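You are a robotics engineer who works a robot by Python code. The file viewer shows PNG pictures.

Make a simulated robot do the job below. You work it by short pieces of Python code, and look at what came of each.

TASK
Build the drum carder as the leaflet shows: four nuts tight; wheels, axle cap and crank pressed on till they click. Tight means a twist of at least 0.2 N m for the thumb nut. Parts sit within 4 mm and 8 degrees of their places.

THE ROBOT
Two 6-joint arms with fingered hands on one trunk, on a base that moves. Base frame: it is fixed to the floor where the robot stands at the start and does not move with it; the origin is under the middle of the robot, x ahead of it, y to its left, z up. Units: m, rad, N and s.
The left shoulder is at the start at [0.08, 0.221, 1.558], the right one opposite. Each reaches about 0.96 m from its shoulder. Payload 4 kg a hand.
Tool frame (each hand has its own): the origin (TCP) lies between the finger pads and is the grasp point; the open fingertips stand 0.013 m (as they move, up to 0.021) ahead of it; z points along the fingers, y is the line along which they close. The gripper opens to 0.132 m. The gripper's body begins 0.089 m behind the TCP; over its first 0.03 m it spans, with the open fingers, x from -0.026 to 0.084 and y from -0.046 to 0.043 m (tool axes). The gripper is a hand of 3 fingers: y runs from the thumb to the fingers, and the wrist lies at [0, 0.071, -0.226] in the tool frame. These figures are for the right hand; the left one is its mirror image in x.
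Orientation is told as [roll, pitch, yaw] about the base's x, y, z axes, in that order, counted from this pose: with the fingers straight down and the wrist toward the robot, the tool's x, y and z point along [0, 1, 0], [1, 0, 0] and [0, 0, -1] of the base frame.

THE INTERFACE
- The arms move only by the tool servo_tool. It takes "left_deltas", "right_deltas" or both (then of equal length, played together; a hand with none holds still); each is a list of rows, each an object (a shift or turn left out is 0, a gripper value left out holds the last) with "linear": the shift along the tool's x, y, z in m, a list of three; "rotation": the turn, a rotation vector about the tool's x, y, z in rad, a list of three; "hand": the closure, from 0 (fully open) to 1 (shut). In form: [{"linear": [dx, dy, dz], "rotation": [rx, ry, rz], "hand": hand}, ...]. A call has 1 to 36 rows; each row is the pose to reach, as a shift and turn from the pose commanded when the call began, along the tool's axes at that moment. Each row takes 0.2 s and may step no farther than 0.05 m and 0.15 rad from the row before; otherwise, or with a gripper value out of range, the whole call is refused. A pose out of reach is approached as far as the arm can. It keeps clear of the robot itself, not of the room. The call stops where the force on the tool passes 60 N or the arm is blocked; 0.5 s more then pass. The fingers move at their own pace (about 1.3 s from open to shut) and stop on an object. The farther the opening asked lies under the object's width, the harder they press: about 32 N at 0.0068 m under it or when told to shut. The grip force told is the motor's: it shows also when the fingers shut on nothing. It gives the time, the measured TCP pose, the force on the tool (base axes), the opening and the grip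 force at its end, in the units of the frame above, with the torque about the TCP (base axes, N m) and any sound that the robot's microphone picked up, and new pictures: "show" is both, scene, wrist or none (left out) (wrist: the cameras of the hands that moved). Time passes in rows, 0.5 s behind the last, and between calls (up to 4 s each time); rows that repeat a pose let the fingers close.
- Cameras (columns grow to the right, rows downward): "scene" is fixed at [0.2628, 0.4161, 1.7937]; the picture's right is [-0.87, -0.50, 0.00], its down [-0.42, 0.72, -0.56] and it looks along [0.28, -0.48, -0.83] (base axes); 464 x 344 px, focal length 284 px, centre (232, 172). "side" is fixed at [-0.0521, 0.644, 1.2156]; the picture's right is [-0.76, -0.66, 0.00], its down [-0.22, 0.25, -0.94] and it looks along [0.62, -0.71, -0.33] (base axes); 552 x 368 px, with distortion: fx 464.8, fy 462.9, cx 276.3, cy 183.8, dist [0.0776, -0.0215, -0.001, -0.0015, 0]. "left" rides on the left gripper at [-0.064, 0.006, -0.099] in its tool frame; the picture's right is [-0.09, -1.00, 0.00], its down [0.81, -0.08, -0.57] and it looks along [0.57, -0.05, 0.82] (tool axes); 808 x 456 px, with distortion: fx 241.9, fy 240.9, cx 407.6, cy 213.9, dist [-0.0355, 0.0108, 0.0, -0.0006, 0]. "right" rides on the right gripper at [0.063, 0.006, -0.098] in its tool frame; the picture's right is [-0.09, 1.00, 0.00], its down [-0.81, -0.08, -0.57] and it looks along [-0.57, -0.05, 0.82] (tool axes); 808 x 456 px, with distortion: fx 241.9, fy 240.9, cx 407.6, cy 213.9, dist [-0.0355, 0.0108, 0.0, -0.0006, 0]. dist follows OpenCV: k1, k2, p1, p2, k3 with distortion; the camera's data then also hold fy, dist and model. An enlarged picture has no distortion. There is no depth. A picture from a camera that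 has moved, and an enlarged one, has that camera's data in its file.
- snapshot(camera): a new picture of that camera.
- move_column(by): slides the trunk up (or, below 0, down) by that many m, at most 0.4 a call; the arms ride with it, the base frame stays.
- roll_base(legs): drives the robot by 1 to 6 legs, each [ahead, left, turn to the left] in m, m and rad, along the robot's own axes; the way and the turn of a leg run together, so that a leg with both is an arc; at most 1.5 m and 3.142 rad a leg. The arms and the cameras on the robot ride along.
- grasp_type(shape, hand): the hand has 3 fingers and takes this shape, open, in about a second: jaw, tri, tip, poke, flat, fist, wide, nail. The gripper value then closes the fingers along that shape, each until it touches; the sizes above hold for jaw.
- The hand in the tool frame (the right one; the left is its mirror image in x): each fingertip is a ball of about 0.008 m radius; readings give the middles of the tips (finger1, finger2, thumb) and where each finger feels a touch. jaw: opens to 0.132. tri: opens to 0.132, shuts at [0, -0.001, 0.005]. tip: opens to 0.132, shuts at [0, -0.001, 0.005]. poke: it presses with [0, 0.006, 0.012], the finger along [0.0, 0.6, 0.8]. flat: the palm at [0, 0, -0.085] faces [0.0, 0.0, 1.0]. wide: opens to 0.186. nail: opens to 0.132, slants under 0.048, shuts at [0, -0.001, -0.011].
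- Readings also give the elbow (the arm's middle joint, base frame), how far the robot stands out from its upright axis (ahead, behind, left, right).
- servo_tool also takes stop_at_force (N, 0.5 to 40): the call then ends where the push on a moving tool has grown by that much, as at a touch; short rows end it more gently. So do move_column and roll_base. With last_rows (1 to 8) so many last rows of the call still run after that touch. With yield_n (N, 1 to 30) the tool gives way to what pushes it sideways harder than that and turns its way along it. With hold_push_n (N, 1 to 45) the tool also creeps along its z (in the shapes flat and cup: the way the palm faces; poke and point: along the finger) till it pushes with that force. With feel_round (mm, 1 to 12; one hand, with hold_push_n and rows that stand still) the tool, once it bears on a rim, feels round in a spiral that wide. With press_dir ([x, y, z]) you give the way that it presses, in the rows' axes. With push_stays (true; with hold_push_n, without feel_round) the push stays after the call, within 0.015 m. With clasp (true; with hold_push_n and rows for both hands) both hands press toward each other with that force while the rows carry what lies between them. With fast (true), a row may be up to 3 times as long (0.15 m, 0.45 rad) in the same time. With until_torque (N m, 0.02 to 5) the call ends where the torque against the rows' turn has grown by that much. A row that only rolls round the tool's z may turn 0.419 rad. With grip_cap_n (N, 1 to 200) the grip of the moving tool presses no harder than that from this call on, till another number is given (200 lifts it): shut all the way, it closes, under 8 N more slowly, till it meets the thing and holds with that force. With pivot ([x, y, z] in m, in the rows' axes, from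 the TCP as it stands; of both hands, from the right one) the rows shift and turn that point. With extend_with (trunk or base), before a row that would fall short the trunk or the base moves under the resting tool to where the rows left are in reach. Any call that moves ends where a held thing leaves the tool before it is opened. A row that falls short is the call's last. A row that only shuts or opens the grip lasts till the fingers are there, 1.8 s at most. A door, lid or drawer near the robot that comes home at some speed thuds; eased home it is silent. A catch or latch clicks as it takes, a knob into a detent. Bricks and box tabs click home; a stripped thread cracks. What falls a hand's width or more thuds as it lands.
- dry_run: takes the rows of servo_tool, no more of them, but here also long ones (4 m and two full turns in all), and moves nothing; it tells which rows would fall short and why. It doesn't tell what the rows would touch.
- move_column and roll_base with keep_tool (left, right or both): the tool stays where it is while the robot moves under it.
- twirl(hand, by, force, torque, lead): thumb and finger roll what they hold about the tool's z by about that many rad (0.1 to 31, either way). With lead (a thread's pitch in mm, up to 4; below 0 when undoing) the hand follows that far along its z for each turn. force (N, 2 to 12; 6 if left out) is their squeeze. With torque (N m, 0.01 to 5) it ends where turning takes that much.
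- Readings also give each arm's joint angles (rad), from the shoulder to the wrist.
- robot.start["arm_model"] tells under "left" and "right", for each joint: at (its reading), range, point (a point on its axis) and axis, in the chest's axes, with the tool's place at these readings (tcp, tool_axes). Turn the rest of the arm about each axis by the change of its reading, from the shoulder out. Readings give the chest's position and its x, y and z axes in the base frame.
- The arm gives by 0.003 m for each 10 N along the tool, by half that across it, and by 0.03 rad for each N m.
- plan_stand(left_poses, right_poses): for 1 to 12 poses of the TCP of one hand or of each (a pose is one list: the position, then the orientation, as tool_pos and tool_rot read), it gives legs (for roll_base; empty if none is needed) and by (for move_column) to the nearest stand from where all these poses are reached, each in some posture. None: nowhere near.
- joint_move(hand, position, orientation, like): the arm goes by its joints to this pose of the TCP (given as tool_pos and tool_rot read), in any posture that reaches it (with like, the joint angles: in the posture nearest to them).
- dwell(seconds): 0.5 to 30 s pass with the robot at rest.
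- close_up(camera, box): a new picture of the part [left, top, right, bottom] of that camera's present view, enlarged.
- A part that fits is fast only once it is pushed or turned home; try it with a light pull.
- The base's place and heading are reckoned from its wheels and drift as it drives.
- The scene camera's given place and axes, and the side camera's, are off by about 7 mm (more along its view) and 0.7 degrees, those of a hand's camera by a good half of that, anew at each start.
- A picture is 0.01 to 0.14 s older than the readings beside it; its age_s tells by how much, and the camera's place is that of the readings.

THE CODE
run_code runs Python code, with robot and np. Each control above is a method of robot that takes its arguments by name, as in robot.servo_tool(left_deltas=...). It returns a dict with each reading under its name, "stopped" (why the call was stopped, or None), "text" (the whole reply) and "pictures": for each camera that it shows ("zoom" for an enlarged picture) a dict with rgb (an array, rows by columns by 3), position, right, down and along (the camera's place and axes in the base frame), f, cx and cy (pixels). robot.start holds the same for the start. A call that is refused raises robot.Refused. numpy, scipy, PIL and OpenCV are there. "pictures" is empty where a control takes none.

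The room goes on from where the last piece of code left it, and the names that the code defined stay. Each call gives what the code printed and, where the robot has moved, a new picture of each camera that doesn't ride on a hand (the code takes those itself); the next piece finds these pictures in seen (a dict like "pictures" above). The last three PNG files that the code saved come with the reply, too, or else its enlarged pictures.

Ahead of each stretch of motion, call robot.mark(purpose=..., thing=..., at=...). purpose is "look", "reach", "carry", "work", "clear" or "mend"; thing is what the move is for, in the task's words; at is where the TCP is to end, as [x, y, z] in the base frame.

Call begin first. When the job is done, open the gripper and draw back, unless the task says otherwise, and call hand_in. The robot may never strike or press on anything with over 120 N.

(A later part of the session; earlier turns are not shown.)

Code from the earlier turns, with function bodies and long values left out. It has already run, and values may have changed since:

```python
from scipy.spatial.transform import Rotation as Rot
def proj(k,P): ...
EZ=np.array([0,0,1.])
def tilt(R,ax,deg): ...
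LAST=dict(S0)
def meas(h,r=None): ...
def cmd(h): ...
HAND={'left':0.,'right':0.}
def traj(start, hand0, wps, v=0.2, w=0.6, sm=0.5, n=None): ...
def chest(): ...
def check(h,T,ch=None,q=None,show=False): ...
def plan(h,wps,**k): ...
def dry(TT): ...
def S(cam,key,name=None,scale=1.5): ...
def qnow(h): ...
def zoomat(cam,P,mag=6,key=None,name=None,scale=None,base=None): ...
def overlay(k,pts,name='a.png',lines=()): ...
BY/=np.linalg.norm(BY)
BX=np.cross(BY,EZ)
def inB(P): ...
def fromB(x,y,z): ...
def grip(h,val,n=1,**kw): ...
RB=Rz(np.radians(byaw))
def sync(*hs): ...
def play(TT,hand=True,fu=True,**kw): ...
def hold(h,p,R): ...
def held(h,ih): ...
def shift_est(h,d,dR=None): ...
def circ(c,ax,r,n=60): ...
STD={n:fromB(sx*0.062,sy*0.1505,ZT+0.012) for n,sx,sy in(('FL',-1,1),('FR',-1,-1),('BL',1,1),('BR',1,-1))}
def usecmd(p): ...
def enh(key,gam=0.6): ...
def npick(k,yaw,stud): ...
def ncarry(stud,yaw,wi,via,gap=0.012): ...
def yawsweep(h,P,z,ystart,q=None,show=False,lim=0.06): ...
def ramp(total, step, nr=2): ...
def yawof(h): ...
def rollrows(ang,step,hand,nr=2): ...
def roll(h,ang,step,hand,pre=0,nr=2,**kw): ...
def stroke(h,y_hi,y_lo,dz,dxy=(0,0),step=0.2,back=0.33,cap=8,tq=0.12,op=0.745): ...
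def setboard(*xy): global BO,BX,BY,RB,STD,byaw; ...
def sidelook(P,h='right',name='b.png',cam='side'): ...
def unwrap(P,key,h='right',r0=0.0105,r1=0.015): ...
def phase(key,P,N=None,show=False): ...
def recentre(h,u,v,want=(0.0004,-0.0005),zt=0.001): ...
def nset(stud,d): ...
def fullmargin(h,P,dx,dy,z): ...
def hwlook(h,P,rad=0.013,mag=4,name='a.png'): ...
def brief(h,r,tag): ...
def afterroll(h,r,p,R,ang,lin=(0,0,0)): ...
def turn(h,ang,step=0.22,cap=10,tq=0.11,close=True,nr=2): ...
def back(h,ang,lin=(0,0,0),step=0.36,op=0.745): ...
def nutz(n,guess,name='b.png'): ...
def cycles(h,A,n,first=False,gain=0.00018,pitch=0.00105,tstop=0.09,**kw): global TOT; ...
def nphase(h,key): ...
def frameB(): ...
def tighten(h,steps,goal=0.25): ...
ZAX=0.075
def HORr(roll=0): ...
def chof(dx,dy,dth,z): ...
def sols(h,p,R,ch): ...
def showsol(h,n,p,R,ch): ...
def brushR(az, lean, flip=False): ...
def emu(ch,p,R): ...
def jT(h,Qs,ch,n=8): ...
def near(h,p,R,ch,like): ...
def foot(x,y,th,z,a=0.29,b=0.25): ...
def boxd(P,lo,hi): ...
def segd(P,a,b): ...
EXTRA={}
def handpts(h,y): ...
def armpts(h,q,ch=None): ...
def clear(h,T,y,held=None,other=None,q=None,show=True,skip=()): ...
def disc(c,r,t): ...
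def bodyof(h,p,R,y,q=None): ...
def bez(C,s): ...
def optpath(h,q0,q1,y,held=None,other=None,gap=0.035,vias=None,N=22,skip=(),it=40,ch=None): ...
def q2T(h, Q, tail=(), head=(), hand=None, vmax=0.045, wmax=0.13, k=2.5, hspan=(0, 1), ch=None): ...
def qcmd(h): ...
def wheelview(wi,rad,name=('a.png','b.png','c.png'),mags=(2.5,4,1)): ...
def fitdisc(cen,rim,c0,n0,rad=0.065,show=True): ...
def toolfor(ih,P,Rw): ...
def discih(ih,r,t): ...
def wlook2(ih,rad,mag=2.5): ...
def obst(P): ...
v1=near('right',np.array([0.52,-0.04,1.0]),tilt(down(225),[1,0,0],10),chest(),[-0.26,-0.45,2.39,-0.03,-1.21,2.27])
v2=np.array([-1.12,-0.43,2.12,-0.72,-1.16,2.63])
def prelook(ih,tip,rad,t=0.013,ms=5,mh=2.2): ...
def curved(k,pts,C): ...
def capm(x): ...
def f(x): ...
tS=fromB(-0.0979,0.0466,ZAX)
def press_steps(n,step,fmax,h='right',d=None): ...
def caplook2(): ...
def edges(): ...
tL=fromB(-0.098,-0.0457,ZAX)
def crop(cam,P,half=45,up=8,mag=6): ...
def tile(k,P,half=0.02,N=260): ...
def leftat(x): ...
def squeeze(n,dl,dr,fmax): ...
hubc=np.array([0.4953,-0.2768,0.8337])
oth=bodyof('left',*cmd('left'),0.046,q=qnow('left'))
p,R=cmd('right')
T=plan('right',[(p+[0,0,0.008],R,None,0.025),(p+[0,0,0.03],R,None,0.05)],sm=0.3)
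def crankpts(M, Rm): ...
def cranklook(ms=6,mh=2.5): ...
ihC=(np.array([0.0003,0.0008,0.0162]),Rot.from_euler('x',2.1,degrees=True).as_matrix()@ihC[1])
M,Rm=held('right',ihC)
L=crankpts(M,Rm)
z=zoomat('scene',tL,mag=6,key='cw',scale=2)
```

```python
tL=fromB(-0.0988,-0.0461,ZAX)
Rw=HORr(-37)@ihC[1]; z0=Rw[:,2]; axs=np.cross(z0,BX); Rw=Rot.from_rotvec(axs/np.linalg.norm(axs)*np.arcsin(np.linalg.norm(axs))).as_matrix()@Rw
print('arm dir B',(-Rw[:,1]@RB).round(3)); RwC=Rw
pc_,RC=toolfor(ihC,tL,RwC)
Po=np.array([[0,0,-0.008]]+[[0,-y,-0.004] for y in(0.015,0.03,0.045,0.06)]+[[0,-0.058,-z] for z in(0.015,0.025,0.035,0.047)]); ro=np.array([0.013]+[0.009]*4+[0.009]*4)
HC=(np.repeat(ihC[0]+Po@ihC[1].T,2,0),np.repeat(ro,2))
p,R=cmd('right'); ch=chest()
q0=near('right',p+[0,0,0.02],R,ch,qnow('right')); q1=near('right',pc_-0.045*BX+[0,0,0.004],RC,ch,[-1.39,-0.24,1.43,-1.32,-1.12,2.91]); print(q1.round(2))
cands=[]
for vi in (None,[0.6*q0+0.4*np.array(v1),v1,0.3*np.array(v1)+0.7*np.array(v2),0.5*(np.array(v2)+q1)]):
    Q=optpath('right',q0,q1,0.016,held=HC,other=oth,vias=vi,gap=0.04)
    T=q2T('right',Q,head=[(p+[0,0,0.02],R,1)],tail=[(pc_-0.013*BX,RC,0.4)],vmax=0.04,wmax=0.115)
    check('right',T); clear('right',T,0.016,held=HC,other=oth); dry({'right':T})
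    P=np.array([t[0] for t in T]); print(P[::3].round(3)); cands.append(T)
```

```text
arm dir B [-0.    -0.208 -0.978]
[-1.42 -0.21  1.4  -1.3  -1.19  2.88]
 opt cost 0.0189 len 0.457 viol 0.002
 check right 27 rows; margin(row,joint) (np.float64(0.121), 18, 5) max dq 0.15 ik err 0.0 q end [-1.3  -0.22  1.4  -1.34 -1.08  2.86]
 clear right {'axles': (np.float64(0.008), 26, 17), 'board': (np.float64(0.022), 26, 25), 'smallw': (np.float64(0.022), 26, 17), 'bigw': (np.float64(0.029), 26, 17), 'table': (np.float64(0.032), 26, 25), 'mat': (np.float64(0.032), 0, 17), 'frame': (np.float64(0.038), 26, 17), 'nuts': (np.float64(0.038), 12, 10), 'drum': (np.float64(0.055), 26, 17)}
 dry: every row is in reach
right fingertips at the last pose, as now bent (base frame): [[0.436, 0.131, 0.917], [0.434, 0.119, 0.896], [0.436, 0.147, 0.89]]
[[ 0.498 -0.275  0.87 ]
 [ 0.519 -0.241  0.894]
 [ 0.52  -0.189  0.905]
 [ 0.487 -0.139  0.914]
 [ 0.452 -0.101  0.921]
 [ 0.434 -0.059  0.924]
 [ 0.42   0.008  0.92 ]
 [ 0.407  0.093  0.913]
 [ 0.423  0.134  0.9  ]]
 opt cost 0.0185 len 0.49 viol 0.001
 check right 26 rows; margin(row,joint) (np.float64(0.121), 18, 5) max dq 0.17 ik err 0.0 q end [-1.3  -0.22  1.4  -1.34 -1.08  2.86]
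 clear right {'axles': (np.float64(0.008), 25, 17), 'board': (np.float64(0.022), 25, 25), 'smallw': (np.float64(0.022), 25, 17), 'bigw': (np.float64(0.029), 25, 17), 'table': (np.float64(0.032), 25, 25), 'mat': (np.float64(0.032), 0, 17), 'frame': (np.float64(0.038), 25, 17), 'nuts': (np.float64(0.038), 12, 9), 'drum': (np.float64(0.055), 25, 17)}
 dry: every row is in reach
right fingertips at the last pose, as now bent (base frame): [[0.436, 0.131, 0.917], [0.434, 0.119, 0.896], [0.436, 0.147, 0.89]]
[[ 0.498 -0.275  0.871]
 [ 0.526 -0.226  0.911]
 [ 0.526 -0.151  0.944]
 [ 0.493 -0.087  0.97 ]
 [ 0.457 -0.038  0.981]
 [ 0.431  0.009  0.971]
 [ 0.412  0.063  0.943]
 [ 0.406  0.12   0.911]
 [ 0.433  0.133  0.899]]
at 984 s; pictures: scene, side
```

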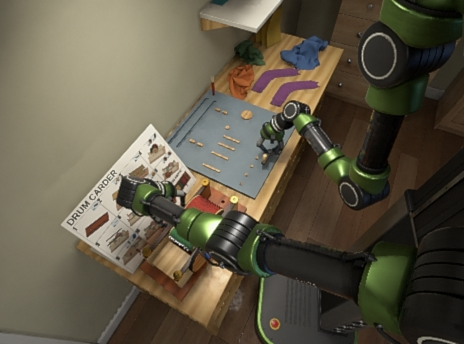

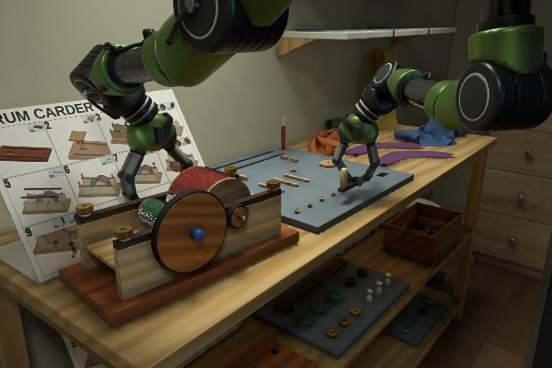

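```python
robot.mark(purpose='carry',thing='crank',at=list(map(float,pc_-0.013*BX)))
r=play({'right':cands[0]},fu=False); print('cmd-meas',(cmd('right')[0]-meas('right')[0])*1000); sync('right'); print(LAST['right_fingertips'])
def cranklook2(mh=4):
    M,Rm=held('right',ihC); L=crankpts(M,Rm); print('mouth B',(inB(M)*1000).round(1)); root=tL+0.013*BX; L+=[circ(tL,BX,0.004),circ(root,BX,0.005)]
    z=zoomat('side',M+np.array([0,0,-0.02]),mag=6,key='sw',scale=2); enh('sw',0.6); overlay('sw',{'':M,' ':tL},'a.png',L); print('side M',proj('sw',M).round(1),'tip',proj('sw',tL).round(1))
    z=zoomat('right',M,mag=mh,key='hw',scale=1.3); usecmd(z); enh('hw',0.6); overlay('hw',{'':M,' ':tL},'b.png',L+[circ(root,BX,0.0185)]); print('hand M',proj('hw',M).round(1),'top',proj('hw',M-0.0162*Rm[:,2]).round(1),'tip',proj('hw',tL).round(1),'root',proj('hw',root).round(1))
cranklook2()
```

```text
t 989.9 stopped: None | chest z 1.4754
  right [0.4358 0.1353 0.8984] rpy [ 91.21 -36.78 -96.66] F [-0.8, -0.1, 0.6] T [0.0, 0.02, -0.02] w 0.0134 gf 10.6 q [-1.31 -0.22  1.4  -1.33 -1.09  2.87]
  > right_touch: [[0.0071, 0.0113, 0.0034], [-0.0075, 0.008, 0.0028], [-0.0006, -0.0077, 0.0038]]
  > right joints allow a turn about the tool's z of: [0.0, -1.745]
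cmd-meas [-0.106  -2.7924 -0.2137]
[[0.0115, 0.015, 0.0055], [-0.0114, 0.012, 0.0041], [0.0004, -0.0138, 0.0028]]
mouth B [-111.9  -43.4   75.1]
side M [544.9 242.9] tip [497.6 211.3]
hand M [532.7 300.4] top [538.1 374.9] tip [547.  260.1] root [542.5 215.3]
at 990 s; pictures: scene, side, a.png, b.png
```

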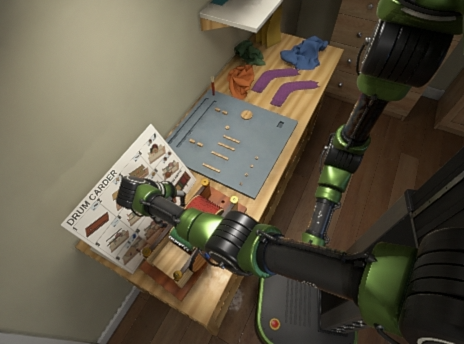

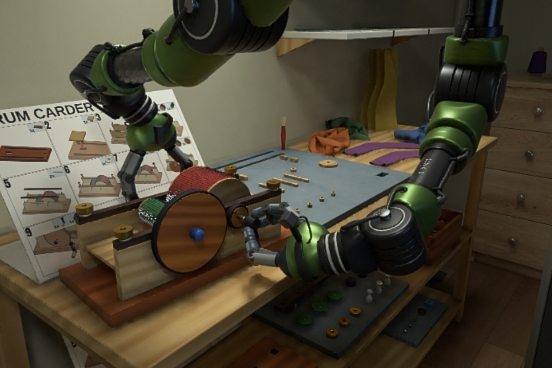

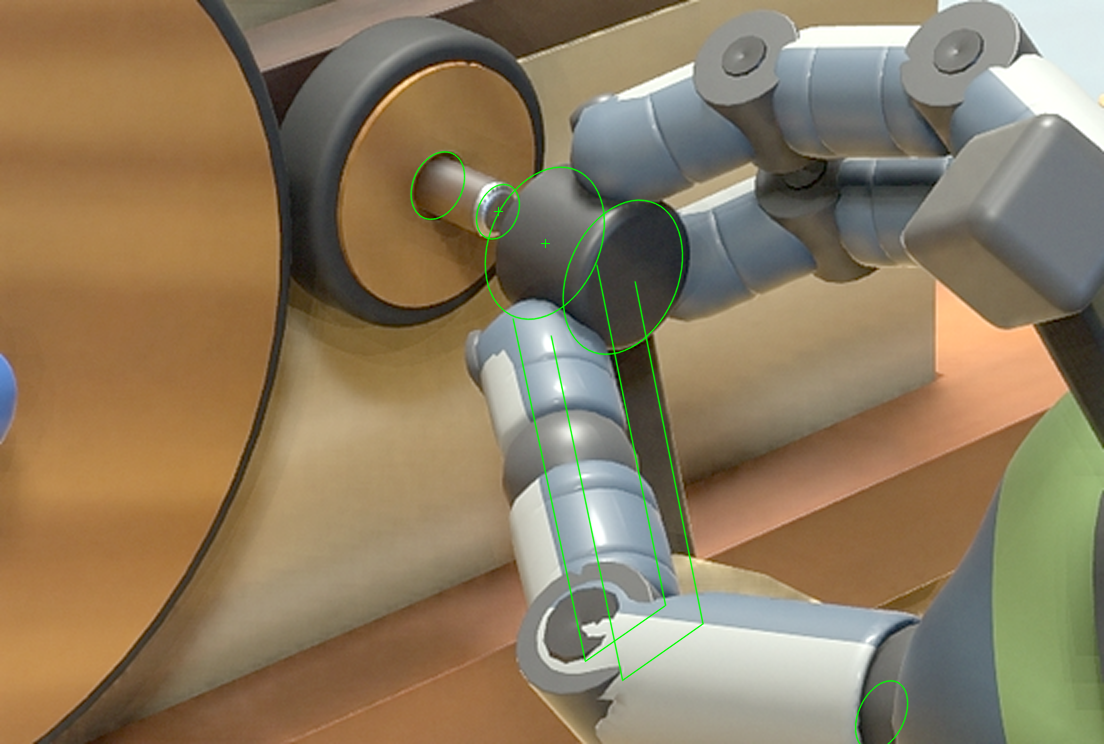

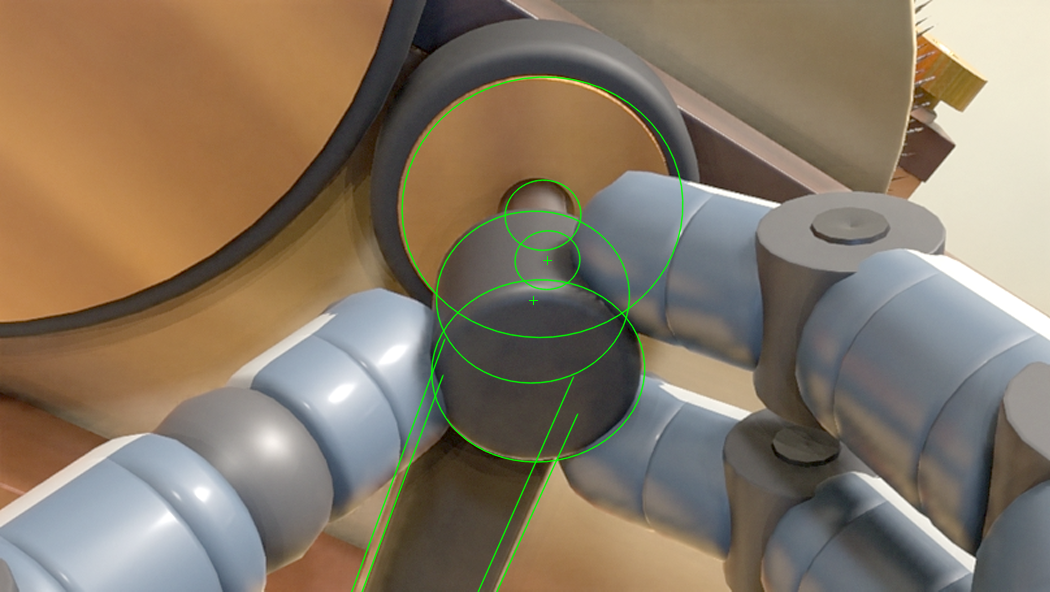

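```python
shift_est('right',-0.0009*BX-0.0007*BY+0.0003*EZ)
M,Rm=held('right',ihC); print(inB(M)*1000)
robot.mark(purpose='carry',thing='crank',at=list(map(float,pc_+0.010*BX)))
T=plan('right',[(pc_-0.005*BX,RC,None,0.02),(pc_+0.0095*BX,RC,None,0.012)],sm=0.25)
r=play({'right':T},fu=False,stop_at_force=2.5); print(LAST['right_fingertips']); cranklook2()
```

```text
[-112.7866  -44.096    75.4301]
t 992.4 stopped: stopped in row 10 (right hand): the force on the tool changed by as much as was asked; the commanded pose now lies on the row's line, as far along as the tool got | chest z 1.4754
  right [0.4551 0.1322 0.8974] rpy [ 91.5  -37.07 -96.72] F [1.2, 0.8, -2.2] T [0.04, -0.01, -0.03] w 0.0133 gf 10.7 q [-1.24 -0.23  1.4  -1.35 -1.03  2.84]
  > right_touch: [[0.008, 0.0097, 0.0026], [-0.0071, 0.0079, 0.0042], [-0.0002, -0.0076, 0.003]]
  > right joints allow a turn about the tool's z of: [0.0, -1.92]
  > stopped in row 10 (right hand): the force on the tool changed by as much as was asked; the commanded pose now lies on the row's line, as far along as the tool got
  (on line) [0.455  0.1312 0.8982]
[[0.0123, 0.0143, 0.0055], [-0.0122, 0.011, 0.0042], [-0.0002, -0.0149, 0.0044]]
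mouth B [-92.4 -46.1  75. ]
side M [551.6 246.3] tip [581.2 259.2]
hand M [522.9 300.9] top [528.3 375.3] tip [524.9 328.4] root [520.9 274.2]
at 992 s; pictures: scene, side, a.png, b.png
```

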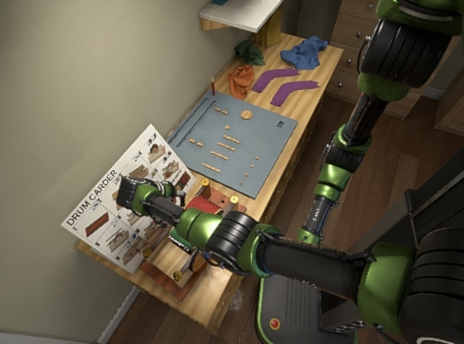

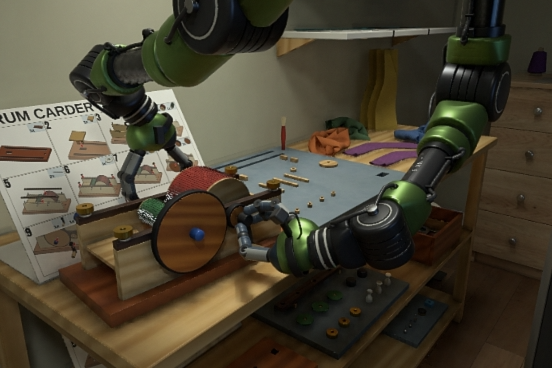

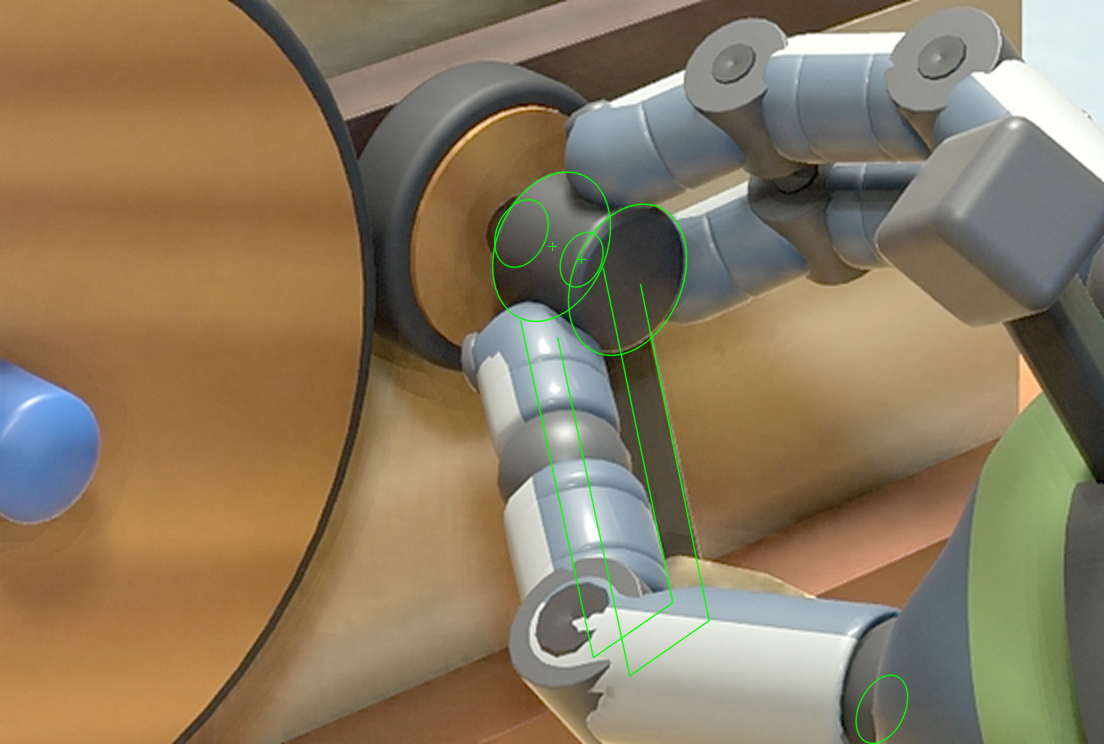

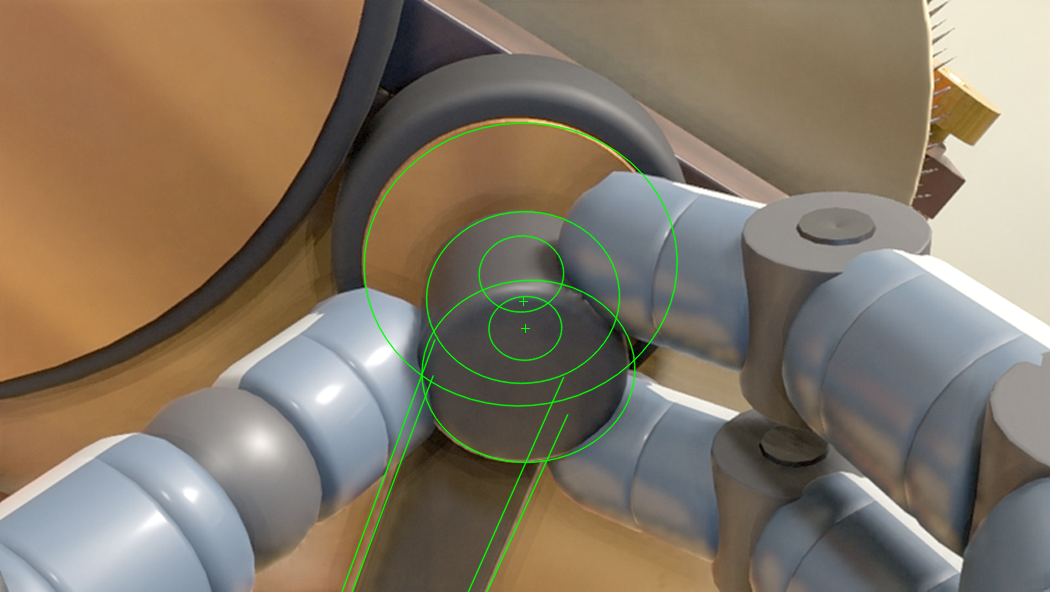

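```python
p,R=cmd('right'); d=-0.0007*EZ+0.0003*BY
T=[(p+d,R,1.0)]+traj((p+d,R),1.0,[(p+d+0.0065*BX,R)],v=0.008,sm=0.2)
r=play({'right':T+[T[-1]]*2},fu=False,stop_at_force=4); print(LAST['right_fingertips']); cranklook2()
```

```text
t 994.4 stopped: None | chest z 1.4754
  right [0.4611 0.1317 0.8976] rpy [ 91.62 -37.07 -96.83] F [0.2, -0.6, -0.5] T [-0.04, -0.01, 0.02] w 0.0129 gf 10.4 q [-1.22 -0.22  1.4  -1.36 -1.    2.84]
  > left_mean force: [-0.43, 0.26, 0.07]
  > right_mean force: [0.32, -0.33, -0.5]
  > right_touch: [[0.0084, 0.0117, 0.004], [-0.0073, 0.0079, 0.0039], [0.0, -0.0079, 0.0027]]
  > right joints allow a turn about the tool's z of: [0.0, -1.92]
[[0.012, 0.0153, 0.0051], [-0.0113, 0.0124, 0.0052], [-0.0005, -0.0135, 0.0044]]
mouth B [-85.9 -45.8  74.3]
side M [544.3 245.3] tip [605. 266.]
hand M [522.7 301.1] top [528.1 375.6] tip [532.8 355.3] root [528.1 297. ]
at 994 s; pictures: scene, side, a.png, b.png
```

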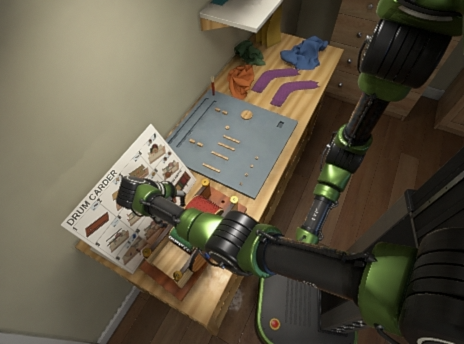

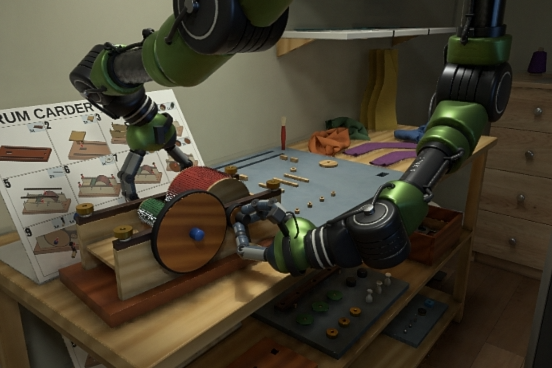

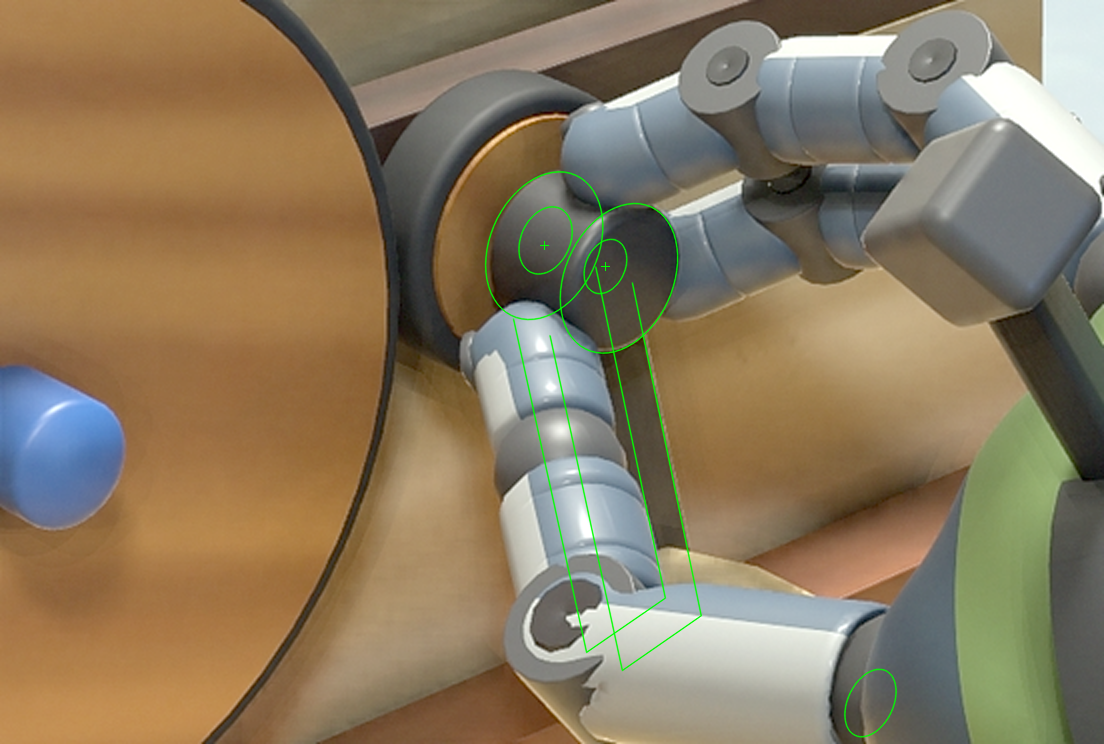

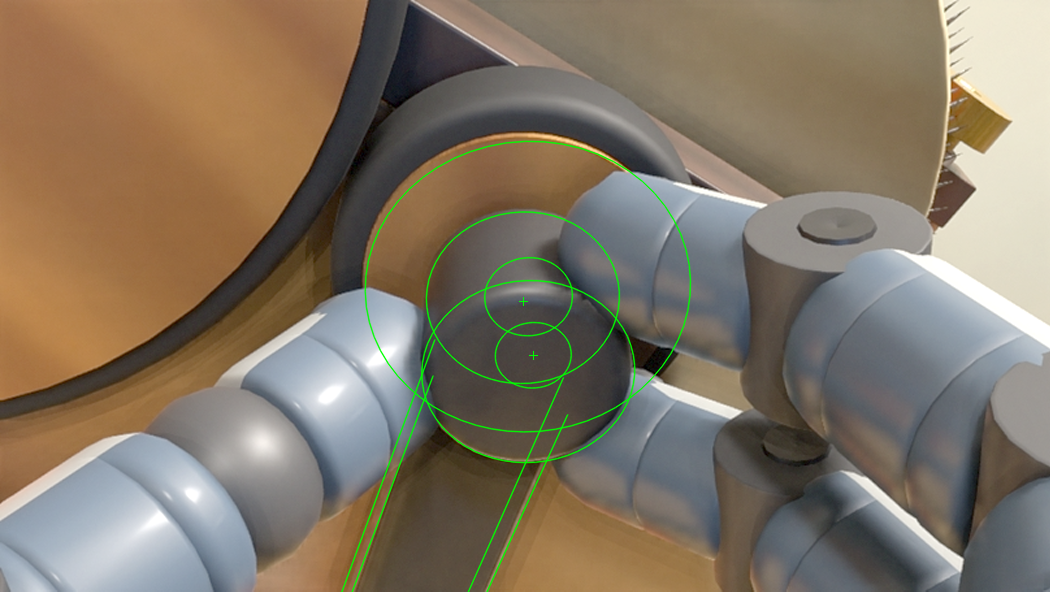

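```python
p,R=cmd('left'); th=p+R@np.array([0,-0.0466,0.0043]); print('thumb B',inB(th)*1000)
Rn=tilt(R,EZ,-1.5); th2=th-0.0075*BX; g=th2-Rn@np.array([0,-0.0466,0.0043])
robot.mark(purpose='work',thing='crank',at=list(map(float,g)))
T=plan('left',[(g,Rn)],v=0.007,sm=0.2); r=play({'left':T+[T[-1]]*2},stop_at_force=3,fu=False); print('right F',LAST['right_force'],LAST['right_fingertips'],LAST['right_gripper_force'],inB(meas('left')[0])*1000)
cranklook2(); zoomat('left',fromB(0.075,0,ZAX),mag=2.2,key='lv2',scale=1.5); enh('lv2',0.7); overlay('lv2',{},'c.png')
```

```text
thumb B [ 85.2905 -45.918   76.255 ]
t 996.2 stopped: stopped in row 7 (left hand): the force on the tool changed by as much as was asked; the commanded pose now lies on the row's line, as far along as the tool got | chest z 1.4754
  left [0.6552 0.1602 0.9049] rpy [ 4.64  0.86 77.58] F [1.9, 0.3, 0.2] T [-0.02, 0.01, 0.08] w 0.0761 gf 0.0 q [-0.41  0.74  0.66  0.69 -1.61  1.38]
  > left_touch: [-, -, [0.0081, -0.0488, 0.0037]]
  > right_touch: [[0.0075, 0.01, 0.0025], [-0.0071, 0.0081, 0.0042], [-0.0001, -0.0086, 0.0023]]
  > left joints allow a turn about the tool's z of: [0.175, -1.396]
  > stopped in row 7 (left hand): the force on the tool changed by as much as was asked; the commanded pose now lies on the row's line, as far along as the tool got
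  (on line) [0.6553 0.1628 0.9042]
right F [-0.7, -0.6, -0.1] [[0.0126, 0.0135, 0.0039], [-0.0113, 0.0124, 0.0052], [-0.0005, -0.0135, 0.0044]] 11.2 [89.1196 -2.4114 80.6358]
mouth B [-85.9 -45.8  74.3]
side M [544.3 245.3] tip [605. 266.]
hand M [522.7 301.1] top [528.1 375.6] tip [532.8 355.3] root [528.1 297. ]
at 996 s; pictures: scene, side, a.png, b.png, c.png
```

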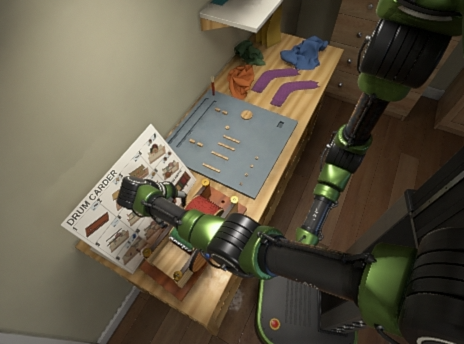

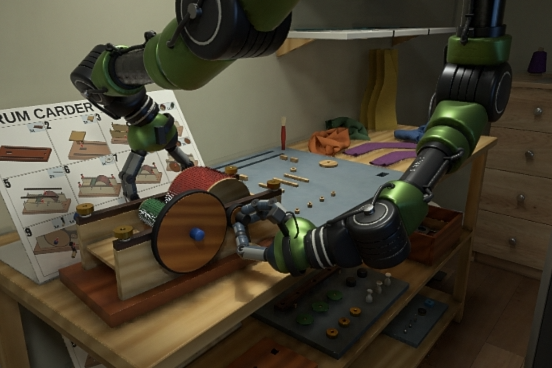

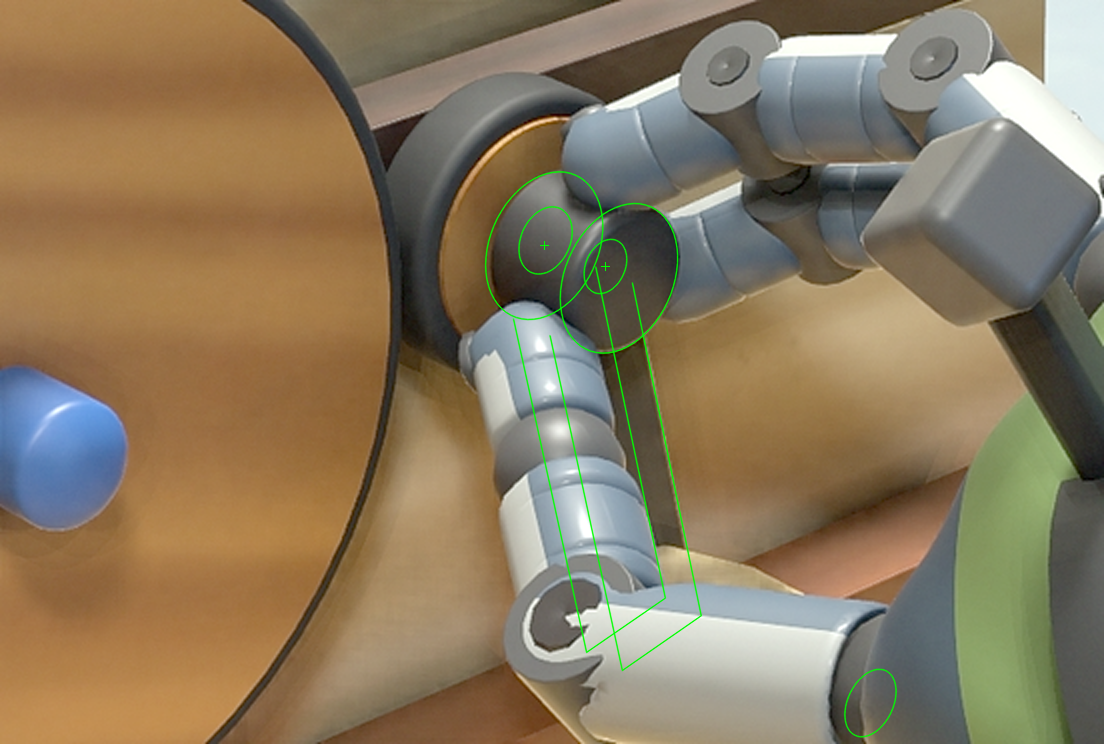

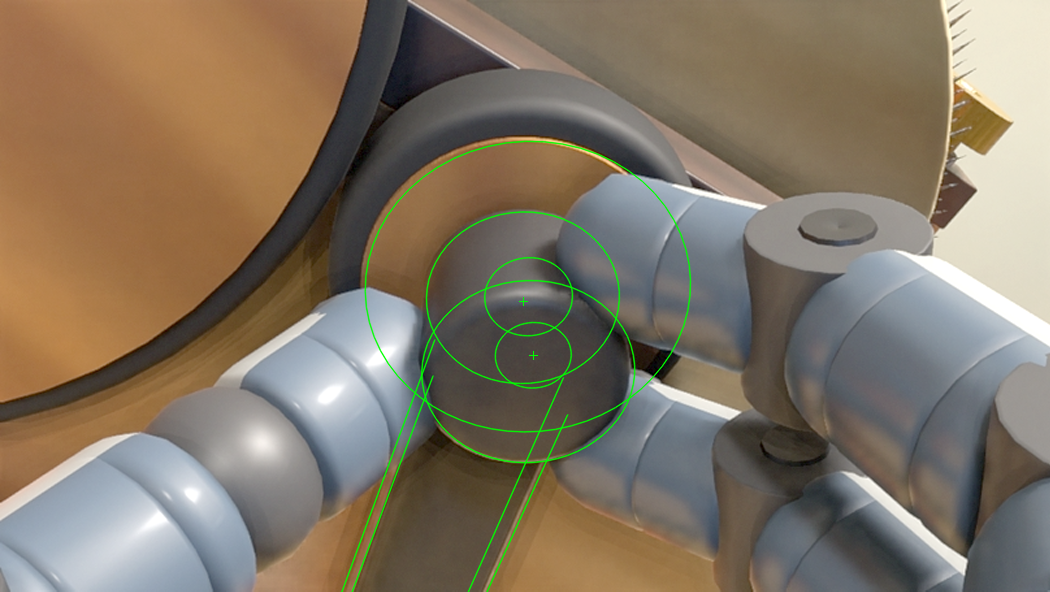

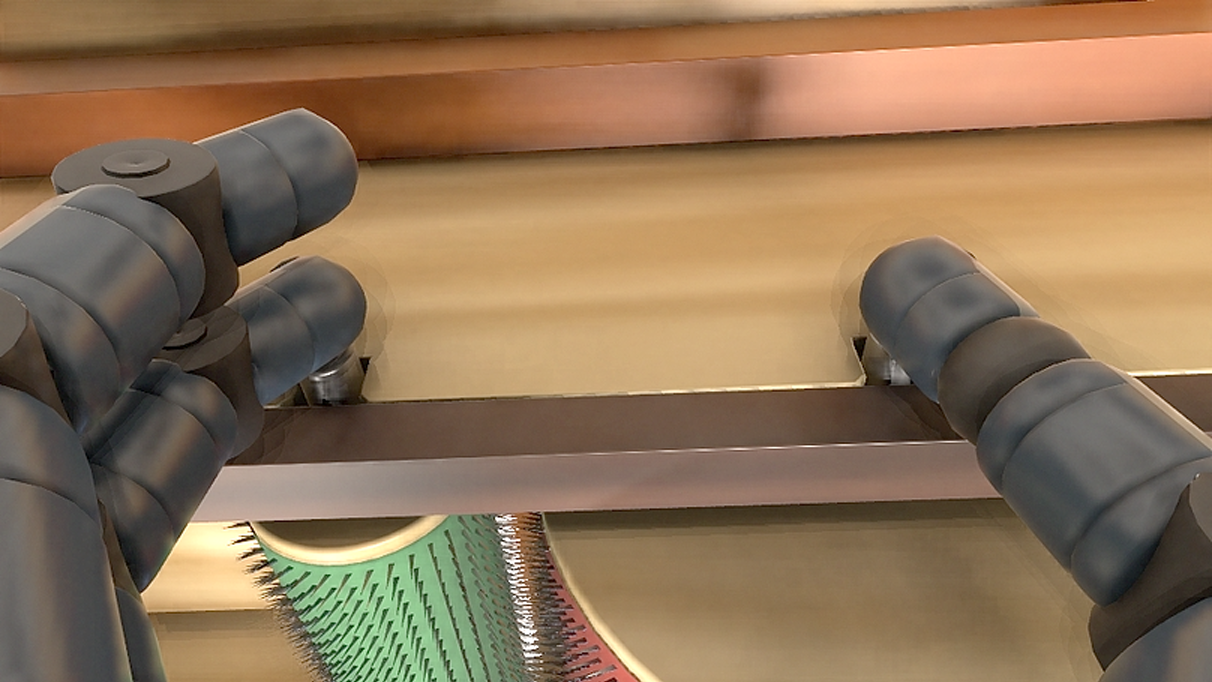

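```python
robot.mark(purpose='work',thing='crank',at=list(map(float,cmd('right')[0]+0.003*BX)))
r=squeeze(4,0.0025,0.0012,11); print(LAST['right_fingertips']); cranklook2()
```

```text
t 997.1 stopped: None | chest z 1.4754
  left [0.6534 0.1626 0.9047] rpy [ 4.58  0.74 77.63] F [3.2, -0.2, -0.2] T [0.03, -0.02, 0.09] w 0.0738 gf 0.1 q [-0.41  0.73  0.68  0.69 -1.62  1.39]
  right [0.4617 0.1327 0.8963] rpy [ 91.5  -37.07 -96.72] F [-1.5, 0.0, 0.3] T [0.02, 0.07, 0.02] w 0.0134 gf 10.6 q [-1.22 -0.22  1.4  -1.36 -1.    2.84]
  > left_touch: [-, [0.0184, 0.0438, 0.0056], [0.0073, -0.0463, 0.0029]]
  > right_touch: [[0.0071, 0.0105, 0.0028], [-0.0078, 0.0071, 0.004], [0.0001, -0.0077, 0.0033]]
  > left joints allow a turn about the tool's z of: [0.175, -1.396]
  > right joints allow a turn about the tool's z of: [0.0, -1.92]
  > heard: snap
   step 0 right push 1.5 left 3.2 B -102.0 87.2
[[0.0126, 0.0135, 0.0039], [-0.0118, 0.011, 0.0037], [-0.0005, -0.0135, 0.0044]]
mouth B [-84.7 -45.8  74.3]
side M [551.3 248.4] tip [617.8 271.6]
hand M [527.7 301. ] top [533.  375.5] tip [538.2 361.2] root [533.5 302. ]
at 997 s; pictures: scene, side, a.png, b.png
```

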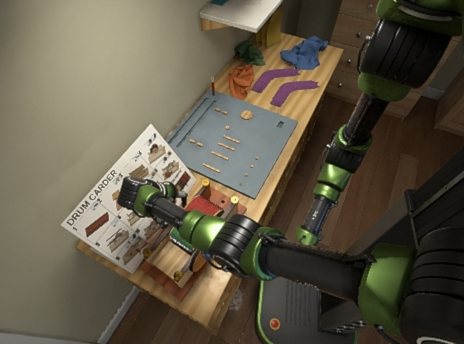

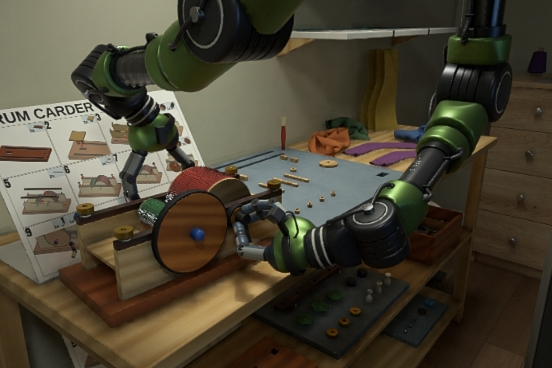

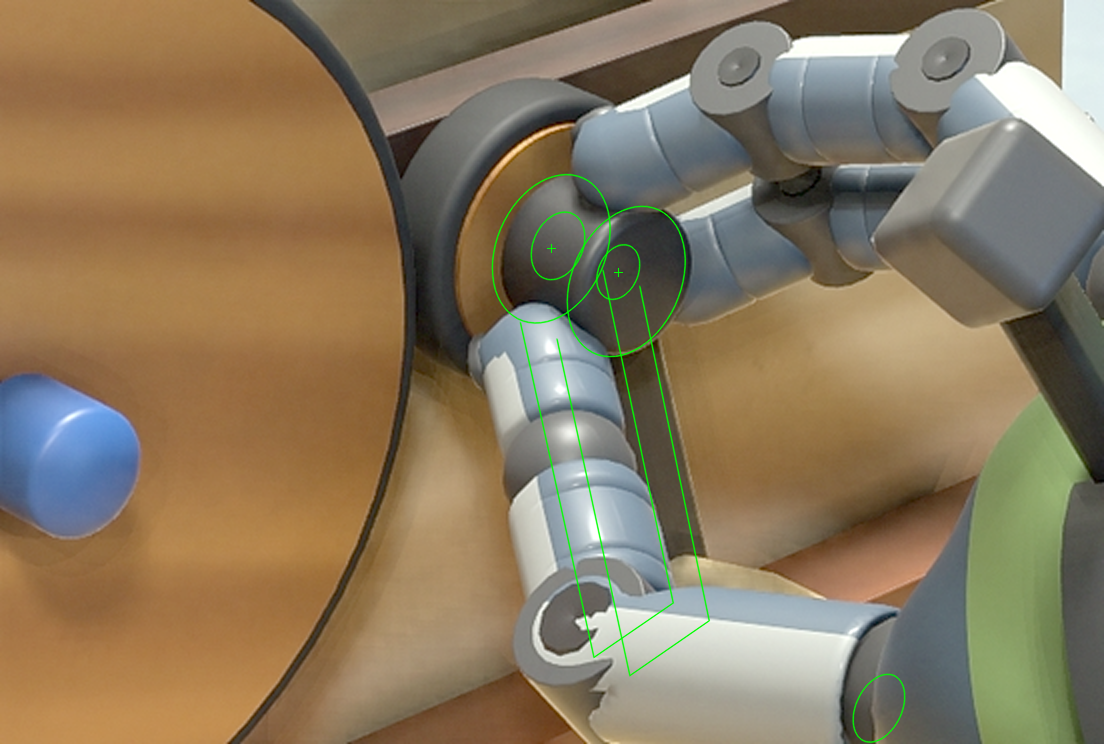

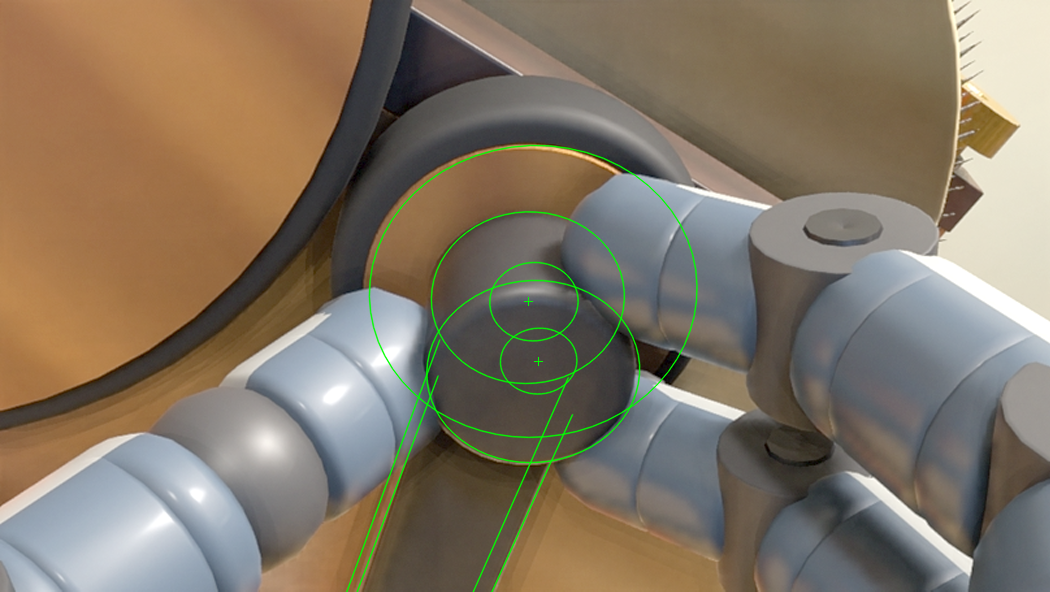

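```python
pl,Rl=cmd('left'); pr,Rr=cmd('right')
robot.mark(purpose='work',thing='crank',at=list(map(float,pr-0.005*BX)))
TLx=traj((pl,Rl),HAND['left'],[(pl+0.009*BX,Rl)],v=0.015,sm=0.2); TRx=traj((pr,Rr),1.0,[(pr-0.0055*BX,Rr)],v=0.008,sm=0.2)
r=play({'left':TLx,'right':TRx+[TRx[-1]]*2},fu=False); print(LAST['right_fingertips']); cranklook2(); edges()
```

```text
t 998.9 stopped: None | chest z 1.4757
  left [0.6605 0.1618 0.9037] rpy [ 4.7   0.92 77.4 ] F [0.2, -1.0, -0.6] T [0.01, -0.02, 0.01] w 0.0765 gf 0.0 q [-0.41  0.78  0.57  0.69 -1.58  1.35]
  right [0.4596 0.1325 0.8979] rpy [ 91.62 -37.07 -96.83] F [5.1, 1.0, 1.8] T [0.01, 0.06, 0.03] w 0.0133 gf 10.8 q [-1.23 -0.22  1.4  -1.36 -1.01  2.84]
  > left_mean force: [0.45, -0.24, -0.09]
  > right_mean force: [5.01, 0.34, 1.5]
  > right_touch: [[0.008, 0.0117, 0.0034], [-0.0063, 0.0085, 0.0037], [0.0002, -0.0076, 0.0029]]
  > left joints allow a turn about the tool's z of: [0.175, -1.396]
  > right joints allow a turn about the tool's z of: [0.0, -1.92]
[[0.0122, 0.0153, 0.0042], [-0.0125, 0.0115, 0.0039], [-0.0005, -0.0135, 0.0044]]
mouth B [-90.2 -45.8  74.3]
side M [551.9 247.1] tip [593.2 259.3]
hand M [522.8 290.5] top [528.2 365. ] tip [531.3 324.5] root [526.8 269.1]
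wheel edge 34 cap edge 422 diff 388
at 999 s; pictures: scene, side, a.png, b.png
```

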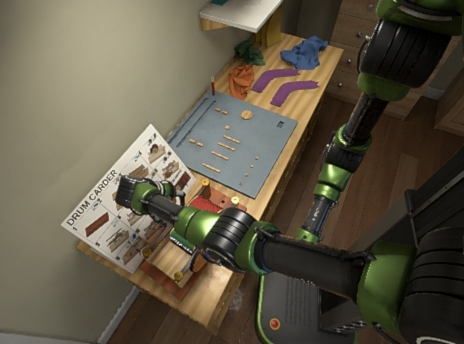

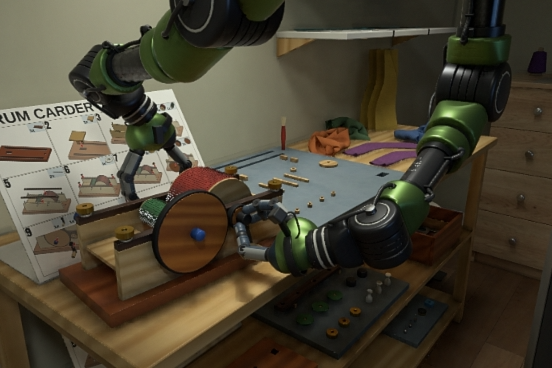

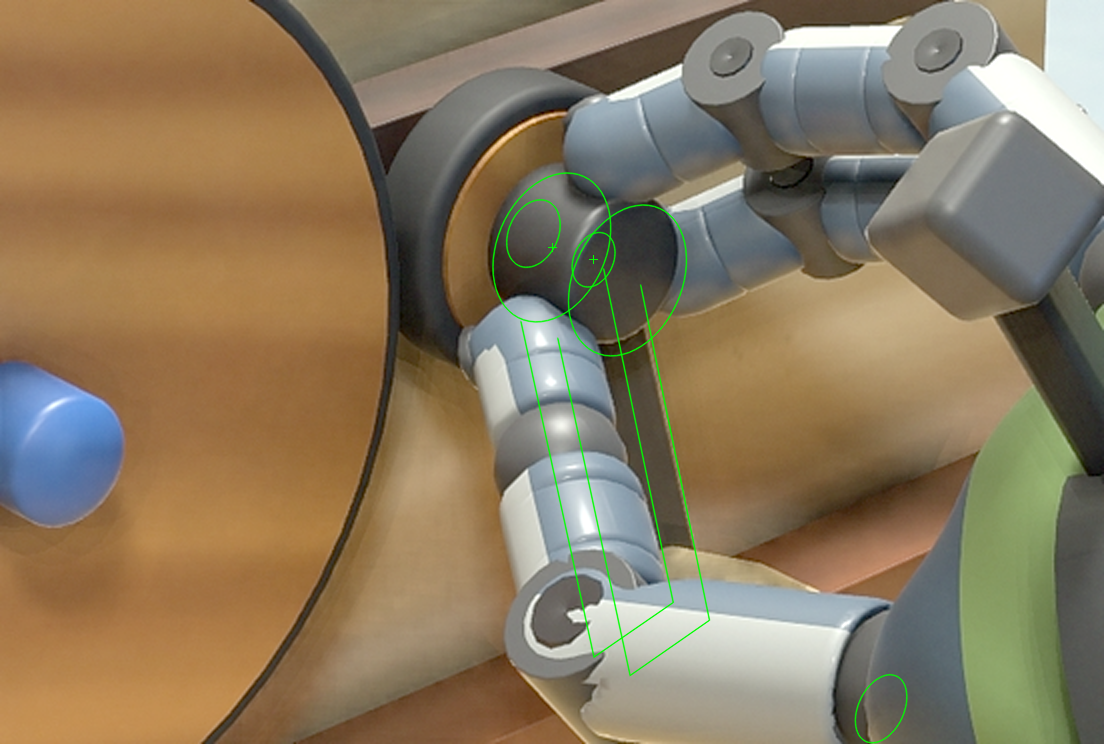

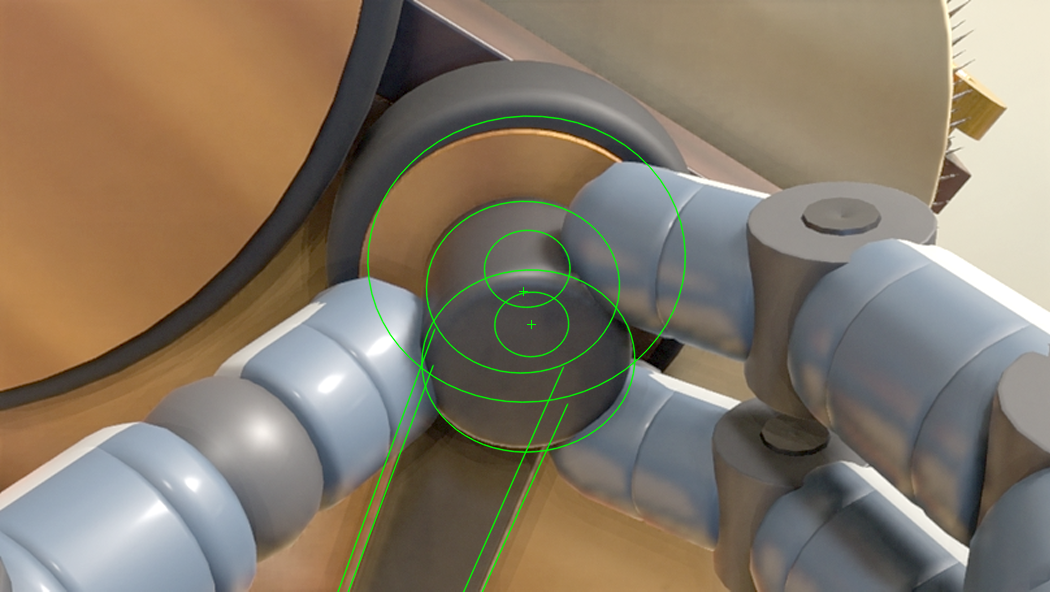

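```python
pr,Rr=cmd('right')
TRx=traj((pr,Rr),1.0,[(pr+0.0045*BX,Rr)],v=0.012,sm=0.2)
r=play({'right':TRx+[TRx[-1]]*2},fu=False); edges()
print({k:(inB(v)*1000).round(1) for k,v in STD.items()})
def boardlines():
    L=[[fromB(x,y,z) for x,y in[(-.09,-.195),(-.09,.195),(.09,.195),(.09,-.195),(-.09,-.195)]] for z in(0,)]
    for s in(1,-1):
        L.append([fromB(s*x,y,0.093) for x,y in[(.055,-.165),(.055,.165),(.069,.165),(.069,-.165),(.055,-.165)]])
        for y in(-.165,.165):
            for x in(.055,.069): L.append([fromB(s*x,y,0),fromB(s*x,y,0.093)])
    return L
zoomat('side',fromB(0,0.165,0.04),mag=4,key='sw',scale=2); enh('sw',0.6); overlay('sw',{},'a.png',boardlines())
zoomat('side',fromB(-0.03,-0.165,0.04),mag=5,key='sw2',scale=2); enh('sw2',0.6); overlay('sw2',{},'b.png',boardlines())
S('left','lv2',scale=1.5); enh('lv2',0.7); overlay('lv2',{},'c.png',[[a+(b-a)*t for a,b in zip(l[:-1],l[1:]) for t in np.linspace(0,1,8)] for l in boardlines()])
```

```text
t 999.9 stopped: None | chest z 1.4763
  right [0.4611 0.1315 0.8968] rpy [ 91.5  -37.07 -96.72] F [0.4, -0.4, 1.1] T [-0.02, 0.04, 0.05] w 0.0132 gf 11.3 q [-1.22 -0.22  1.4  -1.36 -1.    2.84]
  > left_mean force: [0.54, 0.02, -0.21]
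  > right_mean force: [0.81, -0.08, 1.74]
  > right_touch: [[0.0075, 0.011, 0.0041], [-0.0076, 0.0087, 0.0041], [0.0, -0.0077, 0.003]]
  > right joints allow a turn about the tool's z of: [0.0, -1.92]
wheel edge 28 cap edge 416 diff 388
{'FL': array([-62. , 150.5,  92.3]), 'FR': array([ -62. , -150.5,   92.3]), 'BL': array([ 62. , 150.5,  92.3]), 'BR': array([  62. , -150.5,   92.3])}
at 1000 s; pictures: scene, side, a.png, b.png, c.png
```

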